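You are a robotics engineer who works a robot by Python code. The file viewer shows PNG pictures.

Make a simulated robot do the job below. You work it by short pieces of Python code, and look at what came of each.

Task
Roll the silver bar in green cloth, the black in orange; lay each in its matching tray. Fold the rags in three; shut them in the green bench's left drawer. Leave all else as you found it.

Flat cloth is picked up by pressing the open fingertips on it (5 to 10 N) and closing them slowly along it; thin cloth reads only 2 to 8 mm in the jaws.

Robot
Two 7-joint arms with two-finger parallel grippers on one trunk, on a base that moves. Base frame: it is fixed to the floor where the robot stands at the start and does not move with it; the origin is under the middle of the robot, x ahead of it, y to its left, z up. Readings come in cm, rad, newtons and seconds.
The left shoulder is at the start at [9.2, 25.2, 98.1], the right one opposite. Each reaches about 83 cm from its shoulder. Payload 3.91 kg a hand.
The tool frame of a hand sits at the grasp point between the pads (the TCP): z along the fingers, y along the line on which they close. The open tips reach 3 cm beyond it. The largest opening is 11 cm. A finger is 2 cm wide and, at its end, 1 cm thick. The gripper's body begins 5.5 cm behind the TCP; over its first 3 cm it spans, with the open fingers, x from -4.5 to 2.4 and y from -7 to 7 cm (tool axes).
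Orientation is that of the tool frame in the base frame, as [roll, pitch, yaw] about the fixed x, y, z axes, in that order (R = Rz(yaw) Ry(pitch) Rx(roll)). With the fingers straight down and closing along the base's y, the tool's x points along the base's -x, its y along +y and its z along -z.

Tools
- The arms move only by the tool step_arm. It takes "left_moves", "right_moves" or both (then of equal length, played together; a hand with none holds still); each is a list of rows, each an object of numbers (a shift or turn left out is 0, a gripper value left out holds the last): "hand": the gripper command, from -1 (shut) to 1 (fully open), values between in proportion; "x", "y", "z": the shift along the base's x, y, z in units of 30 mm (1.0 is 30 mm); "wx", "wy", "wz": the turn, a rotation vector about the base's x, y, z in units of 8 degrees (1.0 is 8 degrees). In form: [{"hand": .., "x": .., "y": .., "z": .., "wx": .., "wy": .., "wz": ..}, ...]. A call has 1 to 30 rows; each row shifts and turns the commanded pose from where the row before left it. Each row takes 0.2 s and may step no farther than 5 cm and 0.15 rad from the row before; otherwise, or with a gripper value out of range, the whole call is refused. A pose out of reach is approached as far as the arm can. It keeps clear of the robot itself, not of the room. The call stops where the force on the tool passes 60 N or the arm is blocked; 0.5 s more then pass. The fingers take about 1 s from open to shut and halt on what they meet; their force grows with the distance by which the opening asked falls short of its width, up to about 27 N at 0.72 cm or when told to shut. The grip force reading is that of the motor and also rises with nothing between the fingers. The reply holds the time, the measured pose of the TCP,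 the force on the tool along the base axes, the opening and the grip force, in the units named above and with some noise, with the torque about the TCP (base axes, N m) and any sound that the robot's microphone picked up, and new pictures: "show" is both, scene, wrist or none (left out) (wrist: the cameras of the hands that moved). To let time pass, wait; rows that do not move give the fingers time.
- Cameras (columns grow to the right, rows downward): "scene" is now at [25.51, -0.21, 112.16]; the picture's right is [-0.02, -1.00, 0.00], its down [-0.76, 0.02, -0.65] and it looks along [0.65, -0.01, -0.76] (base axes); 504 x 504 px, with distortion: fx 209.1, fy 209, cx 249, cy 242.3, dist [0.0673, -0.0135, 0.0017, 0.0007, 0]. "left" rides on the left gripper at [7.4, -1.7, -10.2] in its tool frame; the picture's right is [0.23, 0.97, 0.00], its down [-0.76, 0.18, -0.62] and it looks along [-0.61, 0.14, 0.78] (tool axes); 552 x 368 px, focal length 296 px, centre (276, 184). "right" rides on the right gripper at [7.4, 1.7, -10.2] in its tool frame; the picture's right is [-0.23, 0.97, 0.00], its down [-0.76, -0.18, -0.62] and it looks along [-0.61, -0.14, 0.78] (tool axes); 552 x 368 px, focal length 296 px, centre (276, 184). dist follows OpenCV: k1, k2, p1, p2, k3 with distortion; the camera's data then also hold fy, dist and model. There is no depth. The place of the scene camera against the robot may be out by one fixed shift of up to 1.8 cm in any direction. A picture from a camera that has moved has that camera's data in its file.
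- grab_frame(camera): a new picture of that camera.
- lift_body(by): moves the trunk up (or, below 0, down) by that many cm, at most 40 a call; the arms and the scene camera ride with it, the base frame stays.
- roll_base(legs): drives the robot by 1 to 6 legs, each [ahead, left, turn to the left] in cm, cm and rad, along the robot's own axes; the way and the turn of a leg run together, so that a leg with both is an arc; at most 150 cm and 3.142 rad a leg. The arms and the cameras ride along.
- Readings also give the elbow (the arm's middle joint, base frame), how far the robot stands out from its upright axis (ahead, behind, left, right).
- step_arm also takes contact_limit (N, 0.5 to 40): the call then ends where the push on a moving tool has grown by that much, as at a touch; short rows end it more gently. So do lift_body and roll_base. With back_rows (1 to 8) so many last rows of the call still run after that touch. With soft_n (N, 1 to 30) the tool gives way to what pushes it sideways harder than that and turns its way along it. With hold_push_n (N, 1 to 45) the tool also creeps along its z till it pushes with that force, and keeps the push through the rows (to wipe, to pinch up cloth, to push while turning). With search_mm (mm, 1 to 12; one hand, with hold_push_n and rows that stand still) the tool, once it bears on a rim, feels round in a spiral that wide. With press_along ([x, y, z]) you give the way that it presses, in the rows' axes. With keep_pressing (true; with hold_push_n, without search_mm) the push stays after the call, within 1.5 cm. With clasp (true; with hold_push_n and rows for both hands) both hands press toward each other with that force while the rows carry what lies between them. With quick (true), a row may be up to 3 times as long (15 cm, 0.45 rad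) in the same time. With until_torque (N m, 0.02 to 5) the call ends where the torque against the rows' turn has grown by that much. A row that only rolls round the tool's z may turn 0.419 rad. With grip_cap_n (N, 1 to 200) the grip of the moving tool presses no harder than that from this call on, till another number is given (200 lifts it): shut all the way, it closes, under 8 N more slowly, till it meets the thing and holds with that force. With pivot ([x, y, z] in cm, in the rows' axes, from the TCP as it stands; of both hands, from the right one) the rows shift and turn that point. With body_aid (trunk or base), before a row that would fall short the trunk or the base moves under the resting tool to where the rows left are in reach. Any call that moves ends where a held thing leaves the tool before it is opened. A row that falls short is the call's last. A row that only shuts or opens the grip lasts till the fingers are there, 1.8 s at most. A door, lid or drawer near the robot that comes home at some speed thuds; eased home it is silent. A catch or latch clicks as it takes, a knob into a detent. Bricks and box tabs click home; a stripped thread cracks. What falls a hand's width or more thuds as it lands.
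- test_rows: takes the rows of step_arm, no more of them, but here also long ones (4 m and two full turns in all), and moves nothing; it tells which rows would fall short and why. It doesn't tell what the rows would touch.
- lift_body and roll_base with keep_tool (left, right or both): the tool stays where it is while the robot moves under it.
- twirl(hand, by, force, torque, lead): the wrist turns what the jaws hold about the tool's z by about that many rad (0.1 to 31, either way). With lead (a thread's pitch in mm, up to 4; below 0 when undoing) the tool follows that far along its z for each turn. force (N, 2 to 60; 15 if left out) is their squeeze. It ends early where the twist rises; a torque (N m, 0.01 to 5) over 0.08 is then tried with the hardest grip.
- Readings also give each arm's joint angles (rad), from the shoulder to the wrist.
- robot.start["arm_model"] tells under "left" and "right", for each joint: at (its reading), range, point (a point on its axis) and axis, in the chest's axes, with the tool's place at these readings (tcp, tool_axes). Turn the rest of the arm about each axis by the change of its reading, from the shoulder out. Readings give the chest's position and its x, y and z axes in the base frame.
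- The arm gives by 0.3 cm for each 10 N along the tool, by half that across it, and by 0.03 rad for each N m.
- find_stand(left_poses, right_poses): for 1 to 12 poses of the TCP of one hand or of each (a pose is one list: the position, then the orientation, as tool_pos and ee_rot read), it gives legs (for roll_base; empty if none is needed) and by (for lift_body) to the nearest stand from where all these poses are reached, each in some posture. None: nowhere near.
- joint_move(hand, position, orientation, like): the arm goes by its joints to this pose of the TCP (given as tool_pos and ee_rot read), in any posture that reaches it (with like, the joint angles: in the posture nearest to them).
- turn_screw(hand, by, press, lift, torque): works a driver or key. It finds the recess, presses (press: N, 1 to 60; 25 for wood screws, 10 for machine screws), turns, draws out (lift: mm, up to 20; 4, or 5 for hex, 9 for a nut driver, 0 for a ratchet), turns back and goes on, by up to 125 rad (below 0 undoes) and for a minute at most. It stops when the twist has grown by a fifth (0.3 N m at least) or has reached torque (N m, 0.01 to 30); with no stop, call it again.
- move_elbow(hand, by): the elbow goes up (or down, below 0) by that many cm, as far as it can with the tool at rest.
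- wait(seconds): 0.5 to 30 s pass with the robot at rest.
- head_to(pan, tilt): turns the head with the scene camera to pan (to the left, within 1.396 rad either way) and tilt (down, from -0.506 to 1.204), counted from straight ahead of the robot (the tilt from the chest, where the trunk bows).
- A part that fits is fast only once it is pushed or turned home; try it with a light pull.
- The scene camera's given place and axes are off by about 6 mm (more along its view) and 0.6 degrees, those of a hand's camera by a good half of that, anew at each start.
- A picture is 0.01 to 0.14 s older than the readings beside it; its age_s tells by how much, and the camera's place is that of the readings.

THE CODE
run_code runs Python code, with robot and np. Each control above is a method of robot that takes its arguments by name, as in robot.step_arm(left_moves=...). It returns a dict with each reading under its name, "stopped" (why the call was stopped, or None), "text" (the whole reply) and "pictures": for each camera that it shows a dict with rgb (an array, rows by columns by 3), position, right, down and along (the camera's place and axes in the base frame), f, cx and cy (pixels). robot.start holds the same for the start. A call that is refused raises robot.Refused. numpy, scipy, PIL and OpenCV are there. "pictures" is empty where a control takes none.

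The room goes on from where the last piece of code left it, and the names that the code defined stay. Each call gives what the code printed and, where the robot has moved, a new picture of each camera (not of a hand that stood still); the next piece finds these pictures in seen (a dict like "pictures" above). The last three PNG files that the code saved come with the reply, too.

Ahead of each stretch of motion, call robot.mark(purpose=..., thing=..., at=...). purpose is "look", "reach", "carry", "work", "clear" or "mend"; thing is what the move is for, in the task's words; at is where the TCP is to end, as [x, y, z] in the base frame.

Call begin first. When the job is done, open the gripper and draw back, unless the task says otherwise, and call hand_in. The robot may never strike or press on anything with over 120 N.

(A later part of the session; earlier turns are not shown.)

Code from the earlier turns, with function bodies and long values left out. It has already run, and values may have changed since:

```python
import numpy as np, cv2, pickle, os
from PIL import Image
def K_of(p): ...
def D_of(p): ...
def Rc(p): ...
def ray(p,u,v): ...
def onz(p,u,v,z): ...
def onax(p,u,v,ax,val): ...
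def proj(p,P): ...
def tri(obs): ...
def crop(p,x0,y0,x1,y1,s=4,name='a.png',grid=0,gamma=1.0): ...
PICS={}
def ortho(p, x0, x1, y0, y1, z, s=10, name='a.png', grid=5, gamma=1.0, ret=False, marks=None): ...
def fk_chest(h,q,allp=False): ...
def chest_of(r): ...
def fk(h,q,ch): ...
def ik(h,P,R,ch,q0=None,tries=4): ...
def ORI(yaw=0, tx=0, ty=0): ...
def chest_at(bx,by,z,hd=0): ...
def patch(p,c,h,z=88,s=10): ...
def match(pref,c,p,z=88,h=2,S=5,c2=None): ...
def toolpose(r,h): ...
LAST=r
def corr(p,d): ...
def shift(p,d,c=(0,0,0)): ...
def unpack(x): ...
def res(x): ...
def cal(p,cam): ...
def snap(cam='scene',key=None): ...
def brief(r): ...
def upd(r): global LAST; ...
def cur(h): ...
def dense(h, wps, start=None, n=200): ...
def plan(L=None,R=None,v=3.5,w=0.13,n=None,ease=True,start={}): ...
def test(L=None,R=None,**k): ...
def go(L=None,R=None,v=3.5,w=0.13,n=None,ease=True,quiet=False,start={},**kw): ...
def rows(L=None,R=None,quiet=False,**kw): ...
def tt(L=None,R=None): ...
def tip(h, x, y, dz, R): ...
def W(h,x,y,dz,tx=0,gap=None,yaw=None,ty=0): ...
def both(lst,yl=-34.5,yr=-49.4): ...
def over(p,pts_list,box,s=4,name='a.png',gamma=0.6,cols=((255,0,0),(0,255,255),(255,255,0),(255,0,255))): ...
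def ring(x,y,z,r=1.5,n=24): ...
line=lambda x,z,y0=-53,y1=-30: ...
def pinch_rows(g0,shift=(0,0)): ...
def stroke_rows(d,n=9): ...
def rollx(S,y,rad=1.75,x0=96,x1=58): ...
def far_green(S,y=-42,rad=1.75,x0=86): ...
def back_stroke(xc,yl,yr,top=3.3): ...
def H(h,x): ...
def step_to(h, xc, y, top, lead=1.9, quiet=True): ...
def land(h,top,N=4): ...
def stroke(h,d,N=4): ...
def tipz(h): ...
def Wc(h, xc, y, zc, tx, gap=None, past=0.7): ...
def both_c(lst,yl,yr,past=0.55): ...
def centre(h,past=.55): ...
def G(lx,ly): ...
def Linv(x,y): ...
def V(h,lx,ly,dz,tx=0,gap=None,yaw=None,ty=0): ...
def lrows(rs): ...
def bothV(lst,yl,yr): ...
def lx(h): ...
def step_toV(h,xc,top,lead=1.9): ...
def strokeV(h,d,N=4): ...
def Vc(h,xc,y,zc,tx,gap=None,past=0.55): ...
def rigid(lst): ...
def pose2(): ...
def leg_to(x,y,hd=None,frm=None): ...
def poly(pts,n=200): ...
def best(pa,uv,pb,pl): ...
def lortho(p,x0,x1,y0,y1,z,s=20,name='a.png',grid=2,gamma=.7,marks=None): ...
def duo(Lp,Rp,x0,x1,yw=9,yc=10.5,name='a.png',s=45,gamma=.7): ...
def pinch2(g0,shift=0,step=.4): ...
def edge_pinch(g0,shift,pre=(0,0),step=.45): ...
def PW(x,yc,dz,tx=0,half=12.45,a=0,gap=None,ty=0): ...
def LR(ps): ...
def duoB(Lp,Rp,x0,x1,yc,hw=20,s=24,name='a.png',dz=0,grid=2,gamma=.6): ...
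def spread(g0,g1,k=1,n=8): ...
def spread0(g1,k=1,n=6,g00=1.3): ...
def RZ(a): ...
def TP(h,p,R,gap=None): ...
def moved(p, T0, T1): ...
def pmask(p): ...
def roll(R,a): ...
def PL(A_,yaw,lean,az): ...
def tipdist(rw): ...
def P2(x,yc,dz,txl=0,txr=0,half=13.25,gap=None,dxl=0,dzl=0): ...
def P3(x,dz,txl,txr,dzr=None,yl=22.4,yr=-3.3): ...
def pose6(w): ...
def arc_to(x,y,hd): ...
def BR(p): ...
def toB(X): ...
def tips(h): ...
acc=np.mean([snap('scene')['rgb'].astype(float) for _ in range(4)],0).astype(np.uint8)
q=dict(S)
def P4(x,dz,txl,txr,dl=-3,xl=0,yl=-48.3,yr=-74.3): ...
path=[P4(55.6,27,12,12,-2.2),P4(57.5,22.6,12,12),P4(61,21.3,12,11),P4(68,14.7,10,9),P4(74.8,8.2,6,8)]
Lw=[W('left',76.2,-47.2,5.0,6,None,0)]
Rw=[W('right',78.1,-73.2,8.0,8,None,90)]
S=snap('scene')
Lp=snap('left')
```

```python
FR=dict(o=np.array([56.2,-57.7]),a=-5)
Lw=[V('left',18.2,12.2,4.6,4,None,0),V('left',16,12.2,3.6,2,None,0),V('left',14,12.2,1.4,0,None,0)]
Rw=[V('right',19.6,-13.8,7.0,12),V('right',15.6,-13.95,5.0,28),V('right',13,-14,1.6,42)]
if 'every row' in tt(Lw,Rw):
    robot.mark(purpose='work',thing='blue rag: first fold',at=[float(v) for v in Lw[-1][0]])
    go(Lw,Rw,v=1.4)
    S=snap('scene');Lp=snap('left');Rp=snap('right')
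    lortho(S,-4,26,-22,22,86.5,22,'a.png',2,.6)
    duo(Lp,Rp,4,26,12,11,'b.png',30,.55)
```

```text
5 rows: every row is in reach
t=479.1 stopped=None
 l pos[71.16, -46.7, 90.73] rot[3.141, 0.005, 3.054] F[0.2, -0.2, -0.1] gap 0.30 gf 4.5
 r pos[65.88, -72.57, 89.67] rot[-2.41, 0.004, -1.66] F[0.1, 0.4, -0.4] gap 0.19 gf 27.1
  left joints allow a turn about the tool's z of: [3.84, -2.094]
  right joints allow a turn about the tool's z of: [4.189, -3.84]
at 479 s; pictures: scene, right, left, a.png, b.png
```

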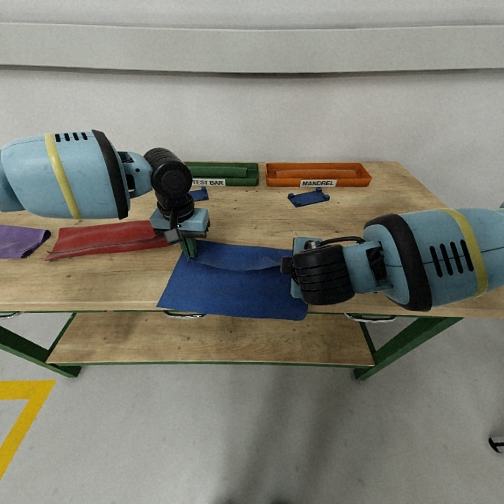

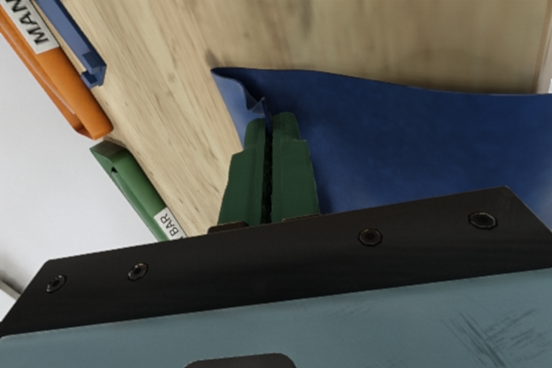

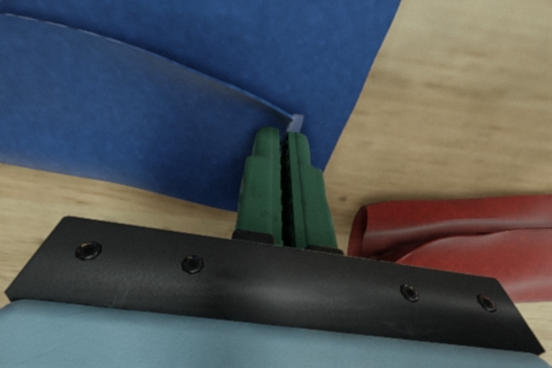

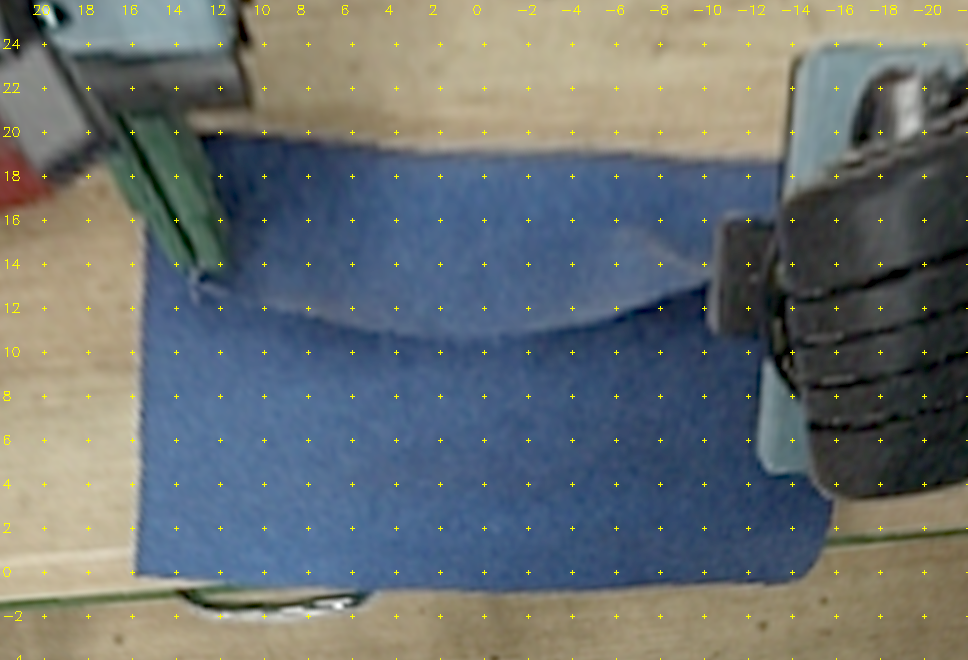

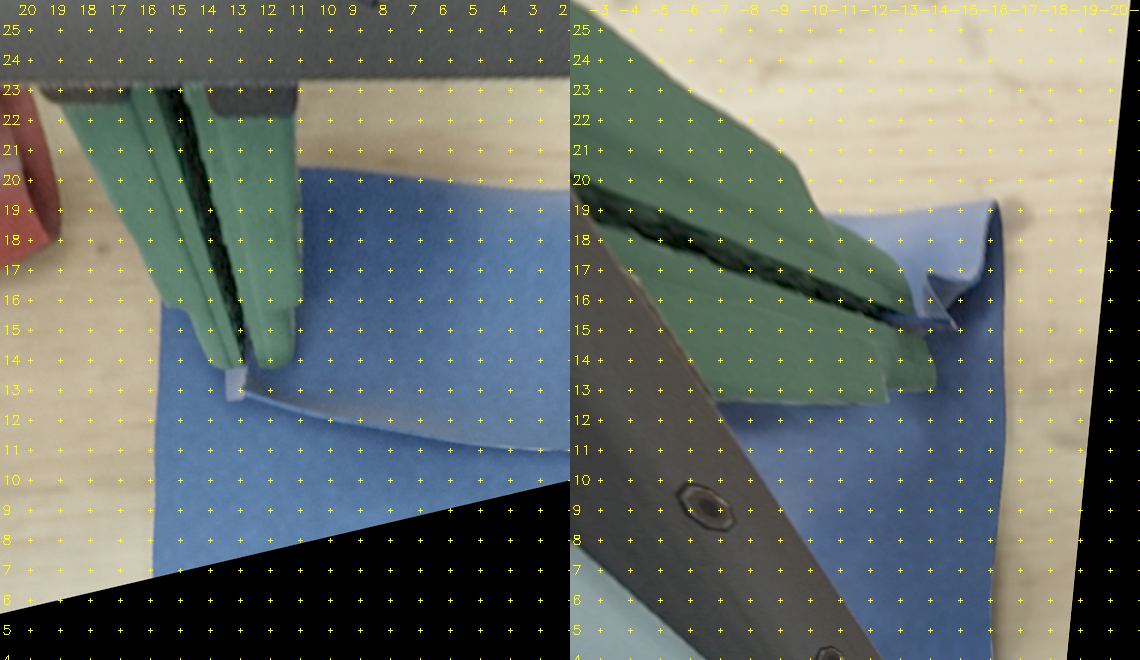

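```python
go([V('left',12.5,12.4,1.5,0,None,0)],[V('right',12.8,-14,1.6,42)],n=3,quiet=True)
robot.mark(purpose='reach',thing='blue rag: free edge',at=[55,-46,87])
go([V('left',12.5,13.3,1.9,0,2.4,0)],[V('right',12.3,-14,2.2,42,1.8)],n=3,quiet=True)
Lw=[V('left',12,13.4,4.5,0,3.0,0),V('left',6,13,7,15,3.4,-45),V('left',-1,12.5,6,42,3.6,-88)]
Rw=[V('right',9.6,-14,3.8,42,2.6),V('right',4.5,-13.6,6,44,3.2),V('right',-2,-13,6,46,3.6,93)]
if 'every row' in tt(Lw,Rw):
    go(Lw,Rw,v=2.2,w=.14)
    S=snap('scene');Lp=snap('left');Rp=snap('right')
    lortho(S,-4,26,-22,22,86.5,22,'a.png',2,.6)
    duo(Lp,Rp,-4,26,12,11,'b.png',30,.55)
```

```text
13 rows: left hand would fall short: row 12, 13 (row 12: joint 4 at its end (1 is at the shoulder); short by 0.6 cm and 0.052 rad; the last pose is in reach with the trunk moved by 5.0 cm; with body_aid the robot looks for a place from which the rows are in reach)
right hand would fall short: row 13 (row 13: joint 4 at its end (1 is at the shoulder); short by 1.3 cm and 0.017 rad; the last pose is in reach with the trunk moved by 5.0 cm; with body_aid the robot looks for a place from which the rows are in reach)
at 481 s; pictures: scene, right, left
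```

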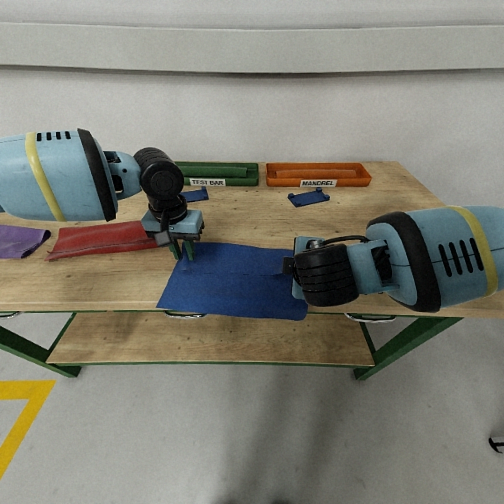

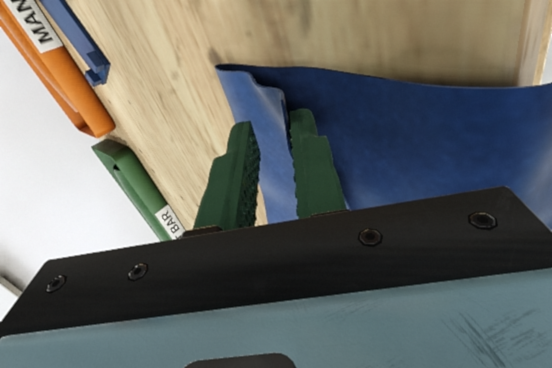

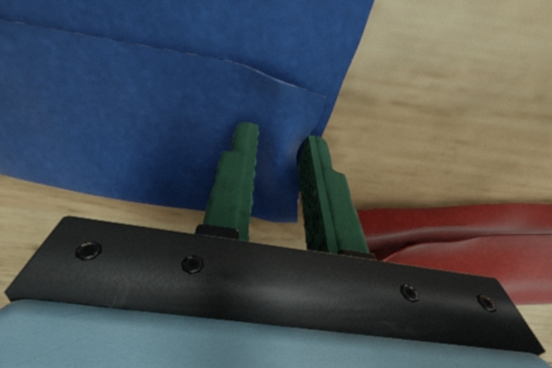

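```python
qs={h:LAST[h+'_joint angles'] for h in('left','right')};print(qs)
for bx,cz in((14.4,114.6),(14.4,119),(14.4,123),(10,114.6),(10,120)):
    o=[]
    for x,dz,tx_ in((55,4,45),(55,1,65),(58.3,-.5,65),(66,9,20),(74,2,-15),(74,2,-30)):
        w_=W('right',x,-73.5,dz,tx_);e,q=ik('right',w_[0],w_[1],chest_at(bx,-61.1,cz,0),qs['right'],2);o.append('%.1f/%.2f'%(e,q[3]))
    print(bx,cz,o)
```

```text
{'left': [2.142, 0.529, -1.833, 1.545, 1.672, -1.367, 0.906], 'right': [2.098, 0.52, -1.946, 2.129, 0.7, -1.422, 0.319]}
14.4 114.6 ['1.3/2.49', '0.0/2.48', '0.0/2.38', '0.0/1.96', '0.0/0.80', '2.0/0.19']
14.4 119 ['0.0/2.45', '0.0/2.35', '0.0/2.24', '0.0/1.92', '0.0/0.61', '3.5/0.19']
14.4 123 ['0.0/2.35', '0.0/2.22', '0.0/2.11', '0.0/1.86', '0.2/0.19', '5.0/0.19']
10 114.6 ['0.0/2.42', '0.0/2.39', '0.0/2.27', '0.0/1.79', '1.1/0.19', '5.7/0.19']
10 120 ['0.0/2.31', '0.0/2.23', '0.0/2.11', '0.0/1.72', '2.7/0.19', '7.5/0.19']
at 481 s; pictures: none, as the robot has not moved
```

```python
go([V('left',11.5,13.3,2.8,0,2.8,0)],[V('right',9.4,-14,3.0,42,2.4)],n=3,quiet=True)
upd(robot.lift_body(by=4.5));print(LAST['chest position'])
Lw=[V('left',6,13,7,18,3.2,-40),W('left',56,-45.5,4.5,48,3.4,-86),W('left',54.2,-45.3,1.6,64,3.4,-90)]
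Rw=[V('right',5,-13.6,6.5,46,3.0),W('right',55.3,-71,4.2,55,3.3),W('right',53.0,-70.8,1.4,64,3.4)]
if 'every row' in tt(Lw,Rw):
    go(Lw,Rw,v=2.4,w=.14)
    S=snap('scene');Lp=snap('left');Rp=snap('right')
    ortho(S,50,82,-80,-38,86.2,22,'a.png',2,.6)
    Image.fromarray(np.vstack([Lp['rgb'],Rp['rgb']])).resize((828,1104),Image.LANCZOS).point(lambda v:int(255*(v/255)**.6)).save('b.png')
```

```text
[17.66, -61.47, 119.49]
14 rows: every row is in reach
t=487.3 stopped=None
 l pos[51.47, -45.38, 89.29] rot[2.021, -0.002, 1.571] F[-0.1, -0.1, -0.2] gap 3.29 gf 0.0
 r pos[50.27, -70.74, 88.59] rot[-2.023, 0.004, -1.564] F[0.3, 0.5, -0.3] gap 3.29 gf 0.1
  left joints allow a turn about the tool's z of: [3.84, -4.014]
  right joints allow a turn about the tool's z of: [3.84, -4.189]
at 487 s; pictures: scene, right, left, a.png, b.png
```

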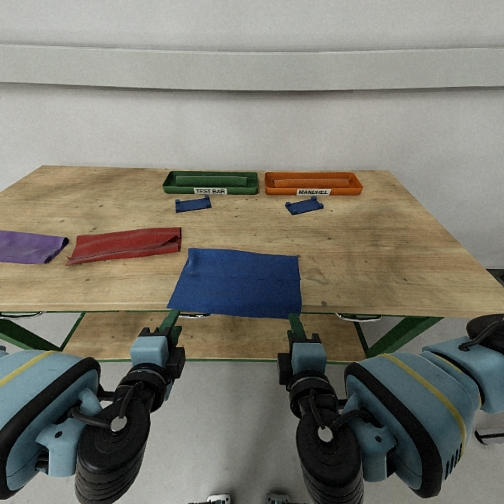

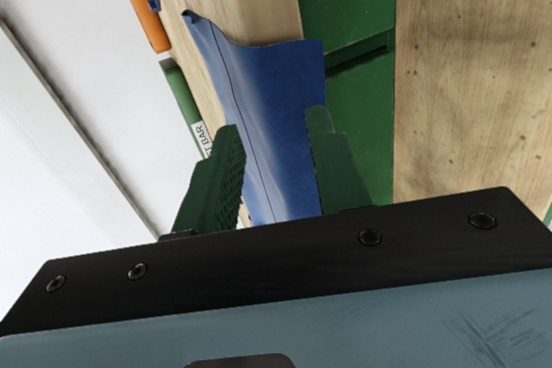

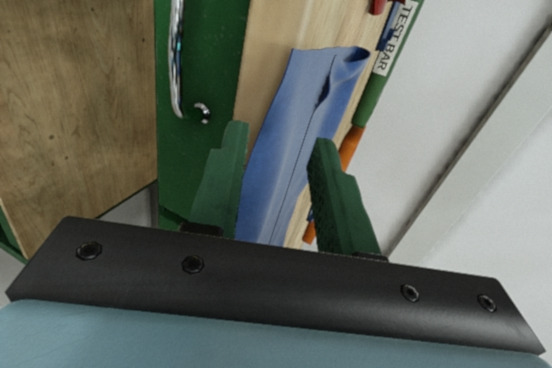

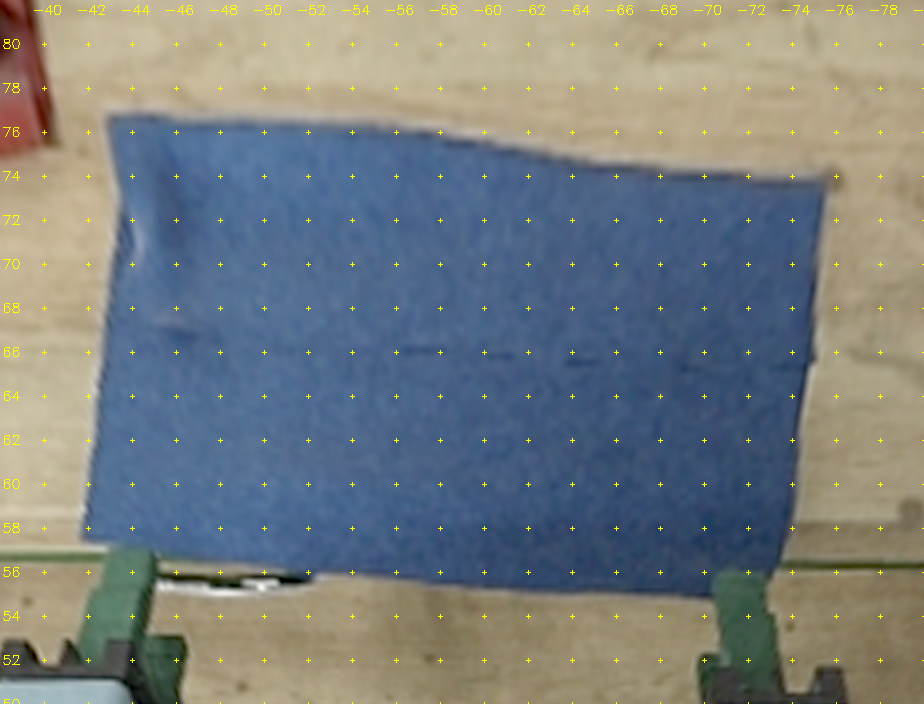

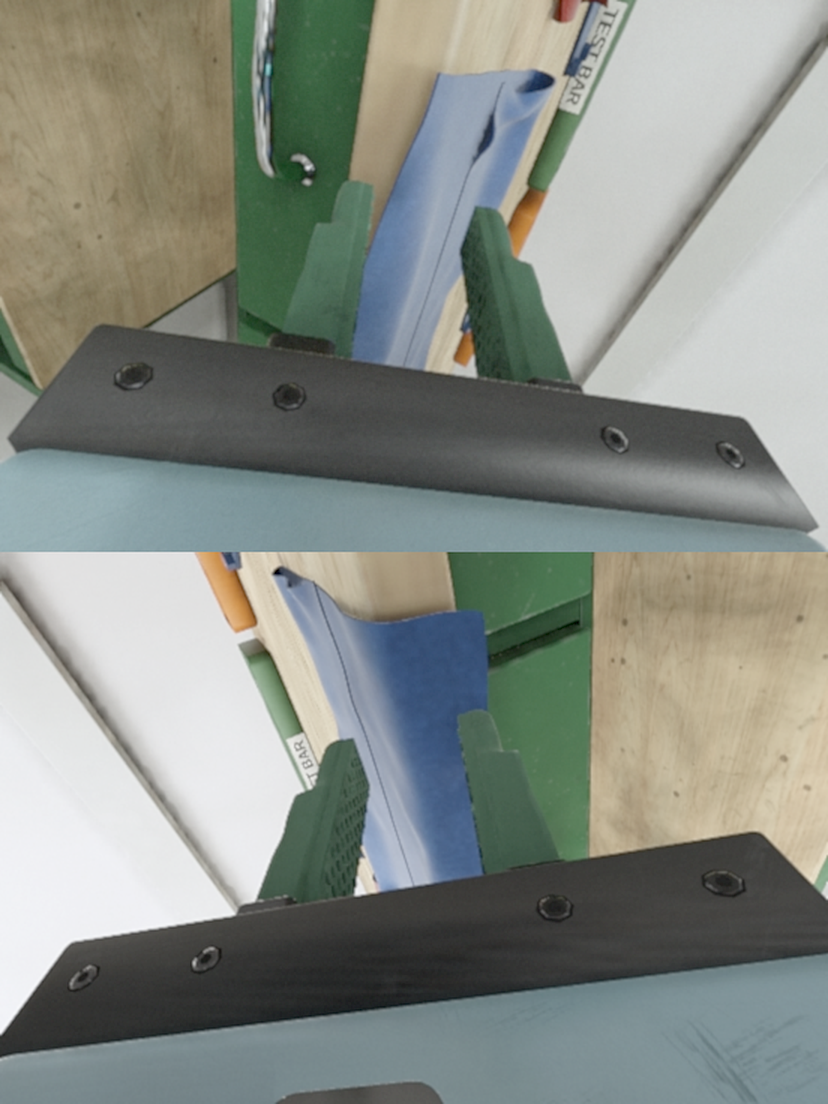

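```python
crop(S,155,285,315,335,7,'a.png',10,.55)
Image.fromarray(np.hstack([np.array(Image.fromarray(Lp['rgb'][20:230,200:340]).resize((560,840),Image.LANCZOS)),np.array(Image.fromarray(Rp['rgb'][20:230,200:340]).resize((560,840),Image.LANCZOS))])).point(lambda v:int(255*(v/255)**.6)).save('b.png')
print(tri([(S,168,306.5),(Lp,292.5,48.5)]),tri([(S,299,318),(Rp,322,40)]))
print(Lp['position'],Rp['position'],S['position'])
```

```text
(array([ 57.83, -41.91,  86.15]), [array([-0.7, -0.5]), array([-2.9,  2.5])]) (array([ 56.44, -73.47,  82.31]), [array([-1.4,  1.2]), array([-5.9, -6. ])])
[ 41.61 -37.87  92.06] [ 40.41 -77.89  91.63] [ 33.23 -61.27 133.07]
at 487 s; pictures: a.png, b.png
```

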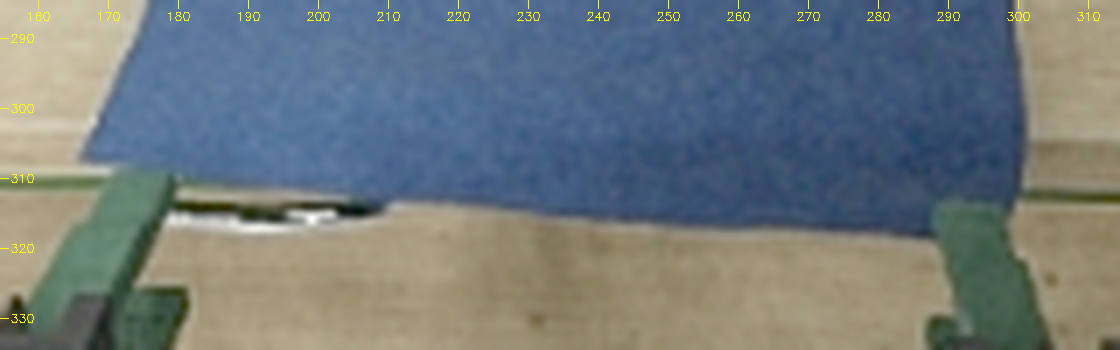

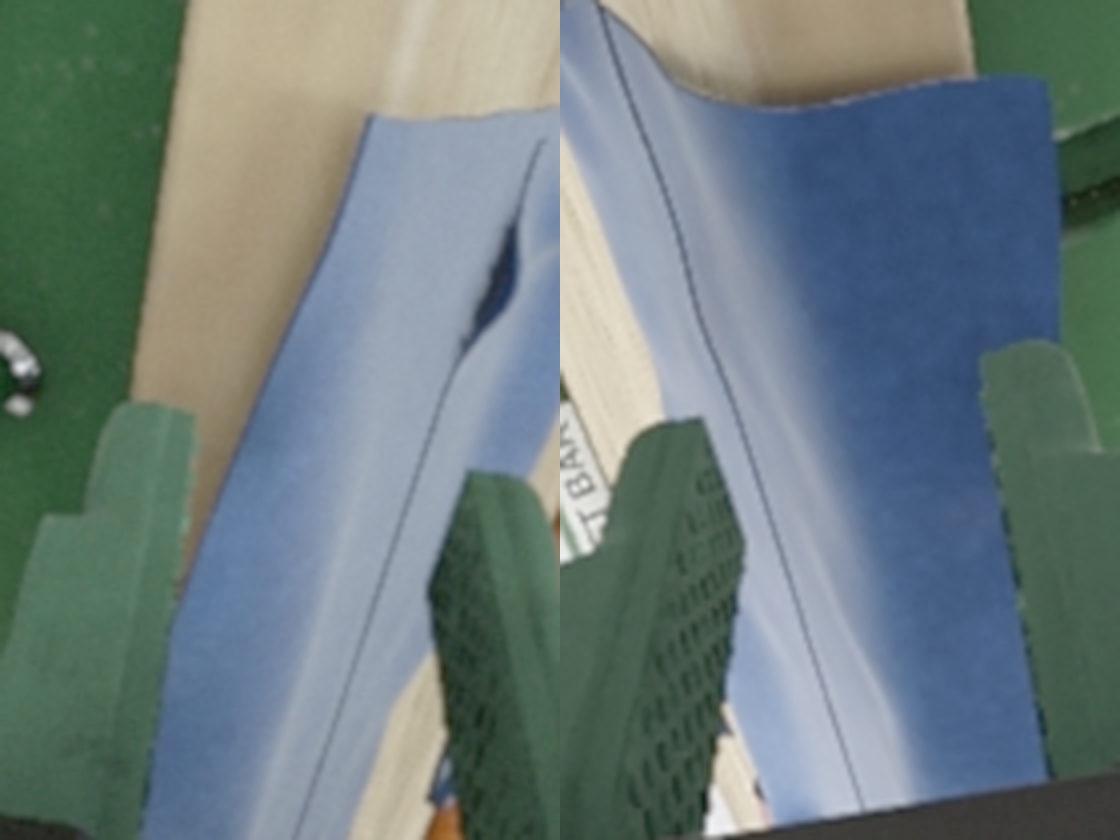

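```python
def curve3(pA,ptsA,pB,ptsB):
    # for each pixel of B find the depth at which it falls on A's polyline
    A=np.array(ptsA,float);o=[]
    for u,v in ptsB:
        t=np.arange(8,60,.02);X=np.array(pB['position'])+t[:,None]*ray(pB,u,v);uv=proj(pA,X)
        e=np.abs(np.interp(uv[:,0],A[:,0],A[:,1])-uv[:,1]);o.append(X[e.argmin()].round(2))
    return np.array(o)
E=[(166.5,307.3),(180,310),(210,313),(250,316),(288,318.3),(300,319)]
print(curve3(S,E,Lp,[(292.5,48.7),(285,70),(275,95),(260,130),(245,170)]))
print(curve3(S,E,Rp,[(321.5,40),(325,70),(325,105)]))
T=[(100,302.4),(160,303),(305,305),(400,306.6)];Bm=[(100,309),(160,309.5),(305,311.5),(400,313)]
print('top',curve3(S,T,Lp,[(300,25),(297,47)]),curve3(S,T,Rp,[(243,25),(249,43)]))
print('bot',curve3(S,Bm,Lp,[(247,20),(233,120)]),curve3(S,Bm,Rp,[(301,20),(303,38)]))
print('on z',onz(Lp,297,47,86.2),onz(Rp,247,38,85.75))
```

```text
[[ 57.34 -41.64  86.45]
 [ 57.2  -42.76  86.38]
 [ 56.95 -44.19  86.24]
 [ 56.77 -46.55  85.89]
 [ 56.59 -49.74  85.52]]
[[ 56.8  -72.94  81.8 ]
 [ 56.9  -71.11  81.76]
 [ 56.82 -68.88  82.16]]
top [[ 58.63 -40.68  86.08]
 [ 58.51 -41.75  86.27]] [[ 58.43 -74.82  85.75]
 [ 58.46 -73.81  85.67]]
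bot [[ 58.55 -41.33  82.9 ]
 [ 58.29 -47.57  83.13]] [[ 58.65 -73.95  81.95]
 [ 58.61 -72.93  82.03]]
on z [ 58.71 -41.8   86.2 ] [ 58.34 -74.13  85.75]
at 487 s; pictures: none, as the robot has not moved
```

```python
def TT(h,x,y,z,tx,gap=None,a=0): return TP(h,(x,y,z),RZ(a)@ORI(-90 if h=='left' else 90,tx,0),gap)
Lw=[TT('left',56.3,-45.3,87.0,64,3.2),TT('left',58.25,-45.4,86.3,64,3.0)]
Rw=[TT('right',60,-71,91.5,52,1.6),TT('right',68.3,-71.5,87.6,35,0)]
if 'every row' in tt(Lw,Rw):
    robot.mark(purpose='reach',thing='blue rag: free edge',at=[float(v) for v in Lw[-1][0]])
    go(Lw,Rw,v=2.4,quiet=True)
    rows(L=[dict(gap=1.4,x=.1,z=.2),dict(x=.1,z=.15),dict(gap=0)],quiet=False)
    Lp=snap('left');crop(Lp,180,20,380,230,4,'a.png',0,.6)
```

```text
5 rows: every row is in reach
t=490.9 stopped=None
 l pos[55.76, -45.38, 88.06] rot[2.022, 0.0, 1.573] F[0.2, 0.2, 0.0] gap 0.19 gf 27.0
 r pos[66.57, -71.55, 90.12] rot[-2.532, -0.004, -1.574] F[0.3, -0.2, -0.3] gap 0.00 gf 21.1
  left joints allow a turn about the tool's z of: [3.84, -4.189]
at 491 s; pictures: scene, right, left, a.png
```

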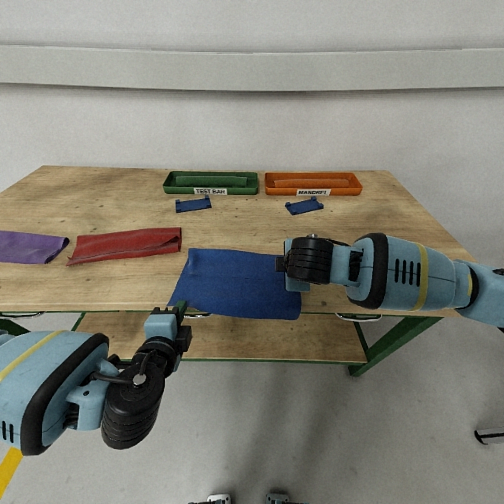

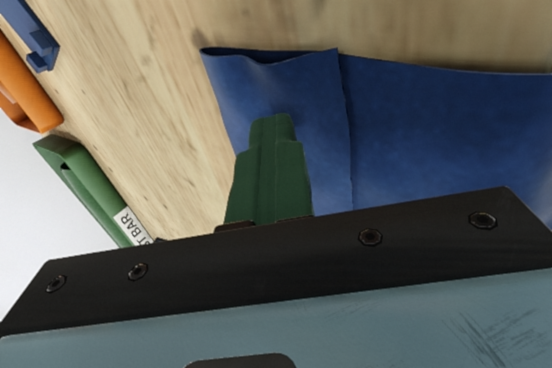

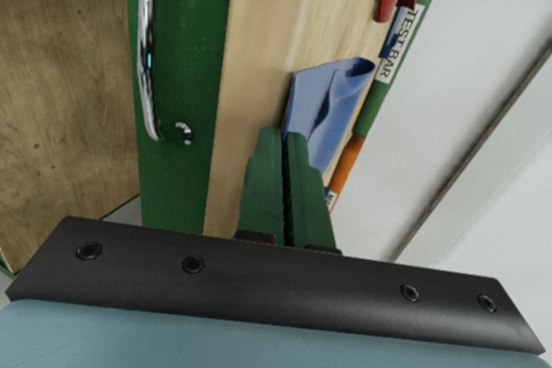

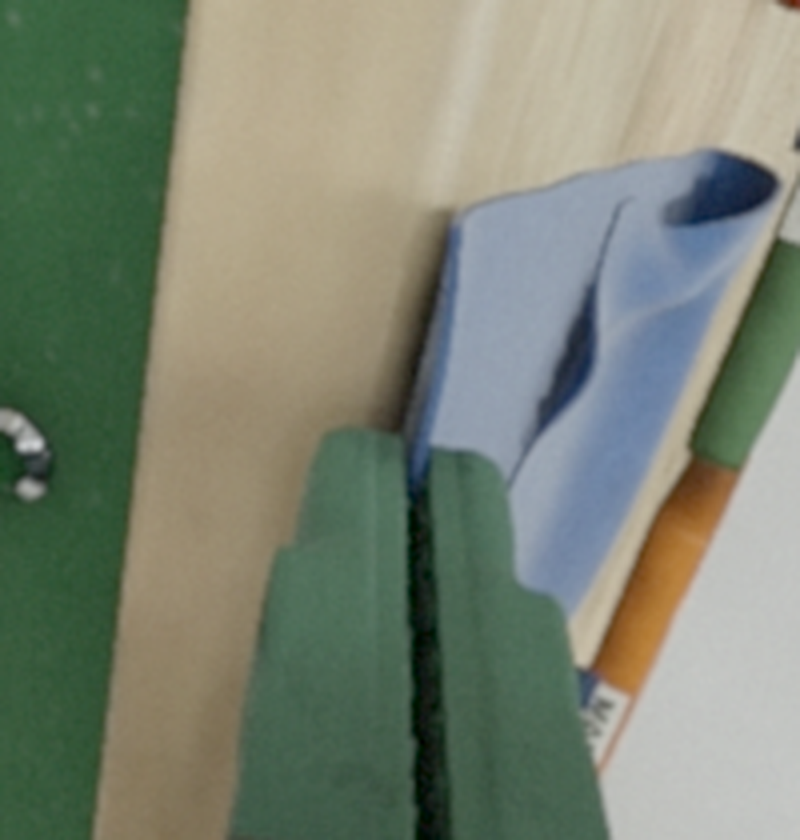

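```python
robot.mark(purpose='work',thing='blue rag: square it to the bench edge',at=[69.2,-71.4,89])
rows(R=[dict(z=-.5),{},{},{}]+[dict(x=d,y=d*.08) for d in(.35,.65,.65,.6,.35)]+[{}],hold_push_n=3,press_along=[0,0,-1])
t=tips('right');print(t)
robot.mark(purpose='reach',thing='blue rag: free edge',at=[55.5,-71,87.5])
Rw=[TT('right',t[0]-.5,t[1],89,36,.4),TT('right',60,-71,91,52,2.4),TT('right',54.8,-70.8,87.6,64,3.6)]
if 'every row' in tt(None,Rw):
    go(None,Rw,v=2.6)
    S=snap('scene');Rp=snap('right')
    crop(S,155,235,315,335,7,'a.png',10,.55);crop(Rp,200,0,380,220,4,'b.png',10,.6)
```

```text
t=493.5 stopped=None
 l pos[55.73, -45.39, 88.05] rot[2.022, 0.0, 1.573] F[0.1, 0.0, 0.0] gap 0.19 gf 27.1
 r pos[69.15, -71.34, 88.91] rot[-2.53, -0.003, -1.572] F[-0.7, 0.3, 2.4] gap 0.00 gf 20.6
  right joints allow a turn about the tool's z of: [4.363, -3.491]
[ 70.87 -71.35  86.45]
5 rows: every row is in reach
t=495.8 stopped=None
 l pos[55.75, -45.41, 87.99] rot[2.021, 0.0, 1.572] F[-0.3, 0.1, -0.3] gap 0.19 gf 27.2
 r pos[52.15, -70.79, 88.81] rot[-2.026, 0.002, -1.571] F[0.5, 0.3, -0.2] gap 3.43 gf 0.0
  right joints allow a turn about the tool's z of: [3.84, -4.189]
at 496 s; pictures: scene, right, a.png, b.png
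```

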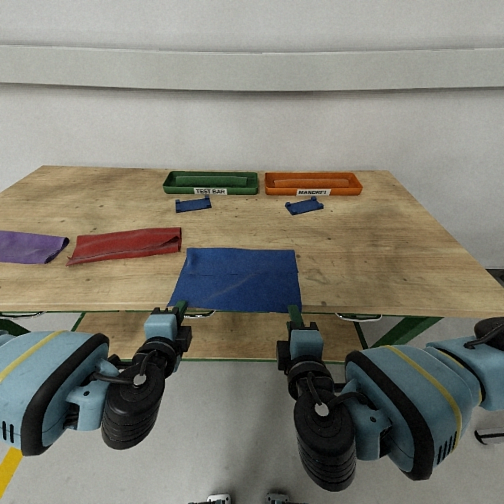

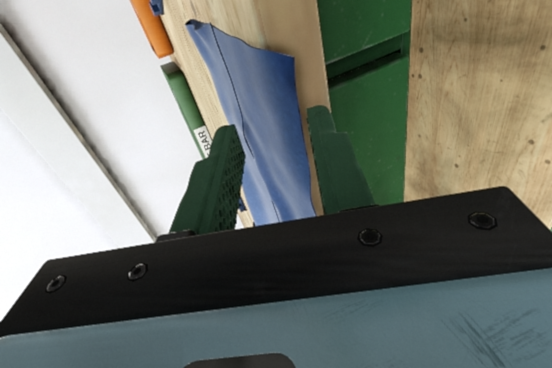

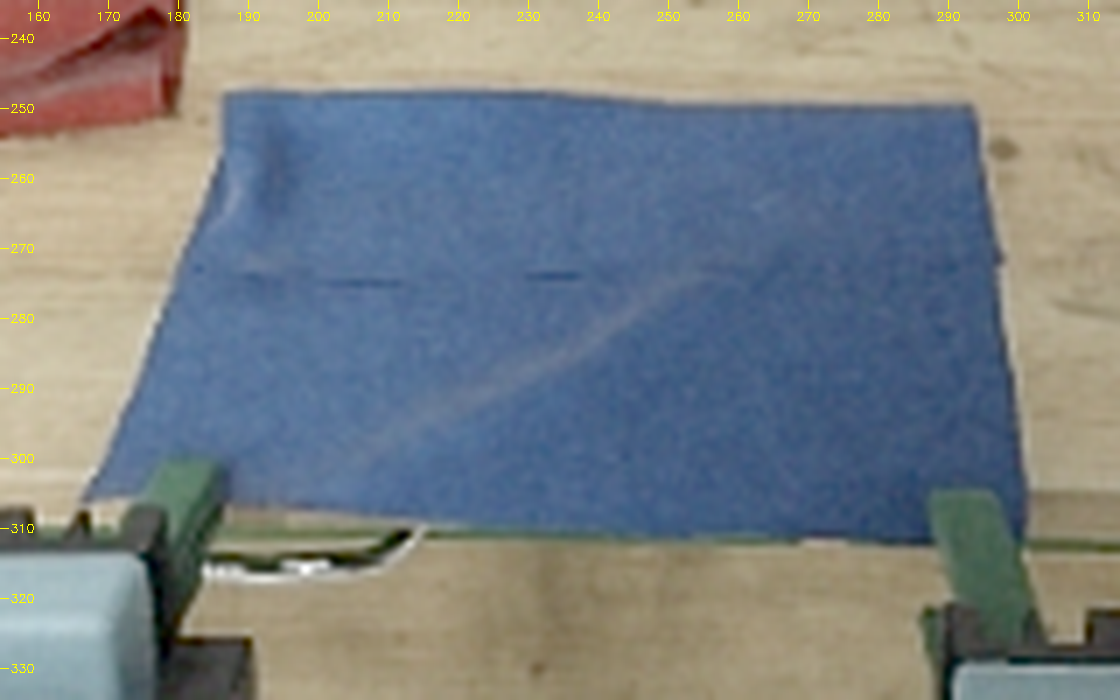

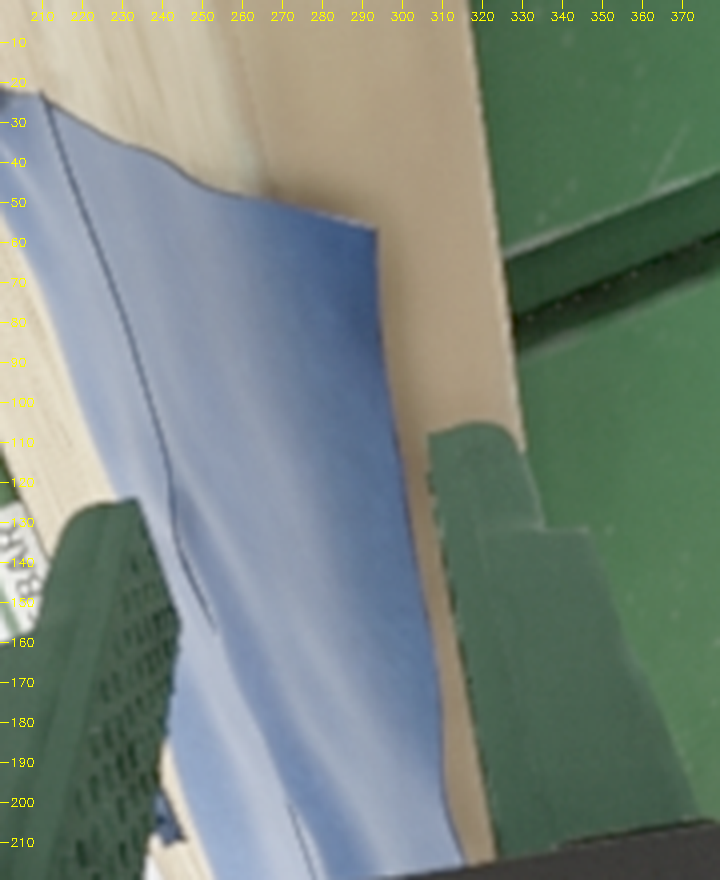

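```python
E=[(190,307),(215,310),(250,311.3),(288,312.3),(301,313)]
print(curve3(S,E,Rp,[(293.7,57),(295,85),(300,115),(306,150)]))
ortho(S,52,82,-80,-38,86.4,22,'a.png',2,.6)
```

```text
[[ 56.83 -73.27  84.84]
 [ 56.76 -71.88  85.12]
 [ 56.77 -70.08  85.17]
 [ 56.78 -67.65  85.24]]
at 496 s; pictures: a.png
```

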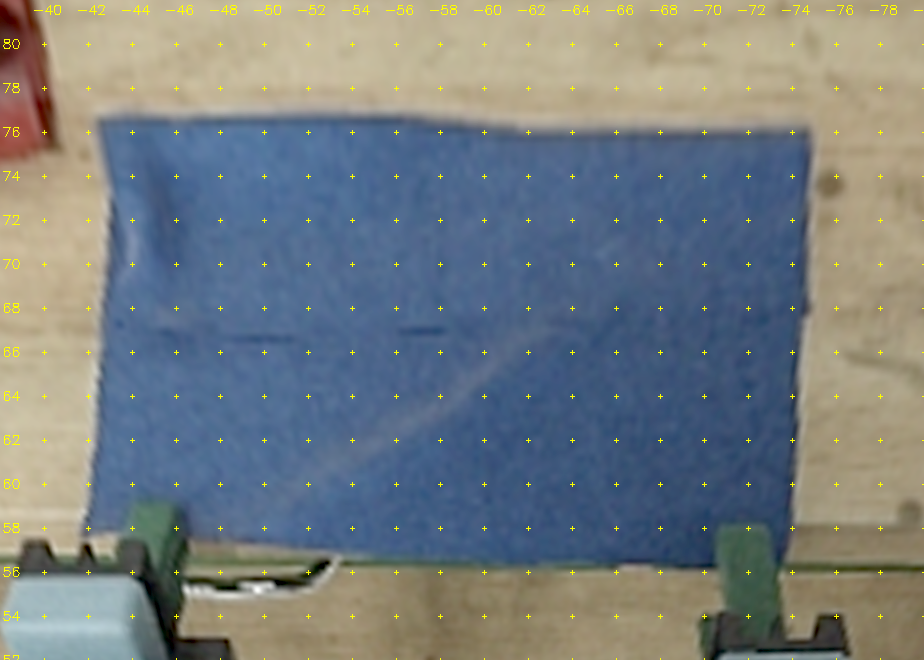

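```python
go(None,[TT('right',55.8,-70.8,85.9,64,3.6),TT('right',58.15,-70.8,85.6,64,3.5)],v=1.6,quiet=True)
r=rows(R=[dict(gap=2.2,x=.05,z=.3),dict(gap=1.3,x=.1,z=.3),dict(gap=0)])
if r['right_finger_gap']>.1:
    def PP(x,dz,tx,gap=None,yl=-45.5,yr=-70.8): return [W('left',x,yl,dz,tx,gap),W('right',x,yr,dz,tx,gap)]
    for txe in(-24,-20,-16,-12):
        path=[PP(59.6,3.8,56),PP(64.3,7.2,32,None,-45.7,-71),PP(70,6.0,2,None,-45.9,-71.2),PP(73.5,1.9,txe,None,-46,-71.3)]
        if 'every row' in tt(*LR(path+[PP(74.6,2.4,txe),PP(75,5,txe+8)])):
            robot.mark(purpose='work',thing='blue rag: second fold',at=[float(v) for v in path[-1][0][0]])
            go(*LR(path),v=1.8,w=.13);break
    S=snap('scene');Lp=snap('left');Rp=snap('right')
    ortho(S,56,82,-80,-38,86.6,22,'a.png',2,.6)
    duoB(Lp,Rp,60,82,-58.5,18,26,'b.png',.5,1)
```

```text
t=498.3 stopped=None
 l pos[55.76, -45.4, 87.97] rot[2.022, 0.0, 1.573] F[-0.3, 0.0, -0.3] gap 0.19 gf 27.1
 r pos[55.62, -70.81, 87.52] rot[-2.026, 0.004, -1.573] F[0.8, 0.4, 0.9] gap 0.19 gf 27.2
  right joints allow a turn about the tool's z of: [3.84, -4.014]
12 rows: left hand would fall short: row 11 (row 11: the arm is stretched; short by 0.8 cm and 0.035 rad; another posture of the arm reaches the last pose; with body_aid the robot looks for a place from which the rows are in reach)
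right hand would fall short: row 11 (row 11: the arm is stretched; short by 1.5 cm and 0.052 rad; another posture of the arm reaches the last pose; with body_aid the robot looks for a place from which the rows are in reach)
12 rows: right hand would fall short: row 11 (row 11: the arm is stretched; short by 0.7 cm and 0.017 rad; another posture of the arm reaches the last pose; with body_aid the robot looks for a place from which the rows are in reach)
11 rows: every row is in reach
t=502.0 stopped=None
 l pos[74.29, -46.0, 91.1] rot[-2.861, 0.0, 1.567] F[-0.8, -0.1, -0.1] gap 0.19 gf 27.5
 r pos[74.32, -71.33, 90.62] rot[2.862, 0.005, -1.567] F[0.2, 0.4, 0.3] gap 0.19 gf 26.9
  left joints allow a turn about the tool's z of: [1.92, -4.014]
  right joints allow a turn about the tool's z of: [4.014, -1.92]
at 502 s; pictures: scene, right, left, a.png, b.png
```

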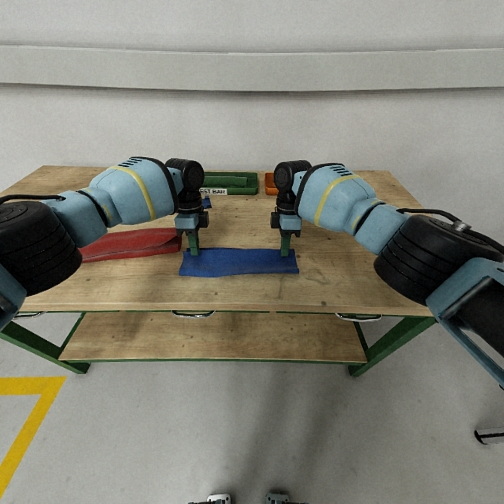

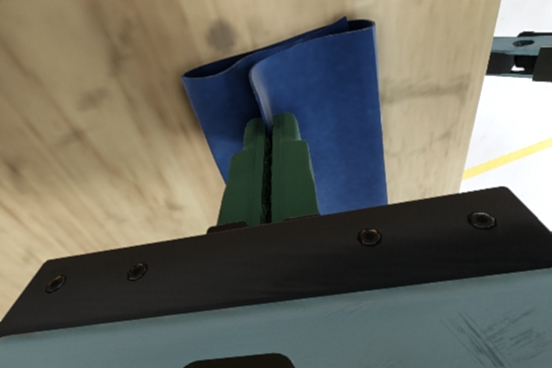

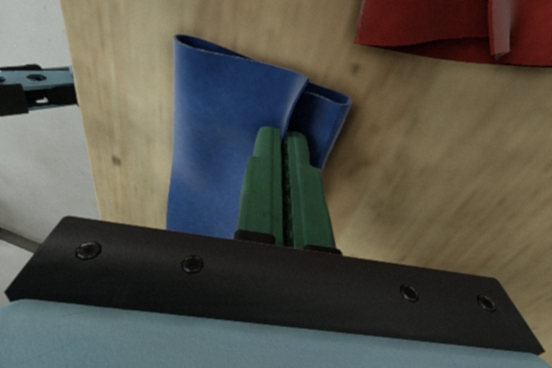

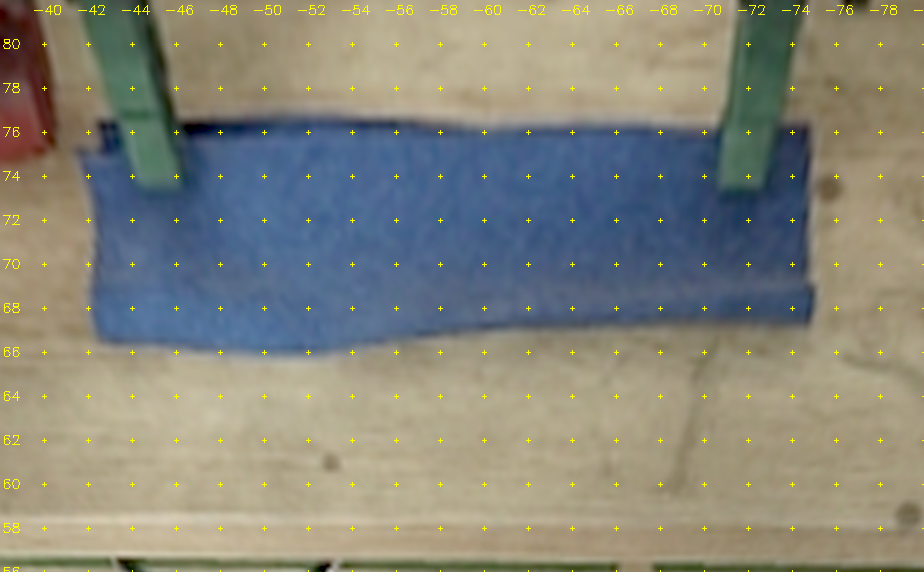

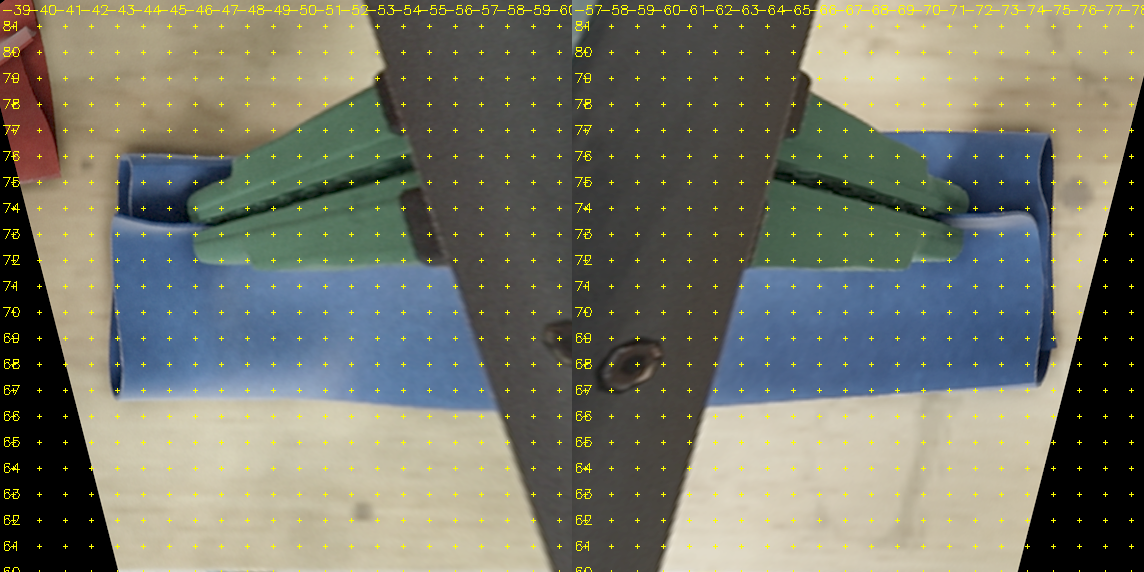

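```python
def PP(x,dz,tx,gap=None,yl=-46,yr=-71.3): return [W('left',x,yl,dz,tx,gap),W('right',x,yr,dz,tx,gap)]
robot.mark(purpose='clear',thing='blue rag',at=[73.5,-46,93.5])
go(*LR([PP(74.4,2.3,-16,2.2)]),n=3,quiet=True)
go(*LR([PP(74.4,4.0,-10,2.4),PP(73,4.2,0,1.4)]),v=1.4)
S=snap('scene');Lp=snap('left');Rp=snap('right')
ortho(S,56,82,-80,-38,86.6,22,'a.png',2,.6)
duoB(Lp,Rp,60,82,-58.5,18,26,'b.png',.5,1)
```

```text
t=504.5 stopped=None
 l pos[73.09, -46.05, 93.5] rot[-3.141, 0.002, 1.574] F[-0.2, 0.4, -0.1] gap 1.43 gf 0.1
 r pos[73.04, -71.21, 93.05] rot[-3.14, -0.009, -1.576] F[0.1, 0.3, -0.1] gap 1.30 gf 0.1
  left joints allow a turn about the tool's z of: [2.269, -3.665]
  right joints allow a turn about the tool's z of: [4.014, -2.269]
at 505 s; pictures: scene, right, left, a.png, b.png
```

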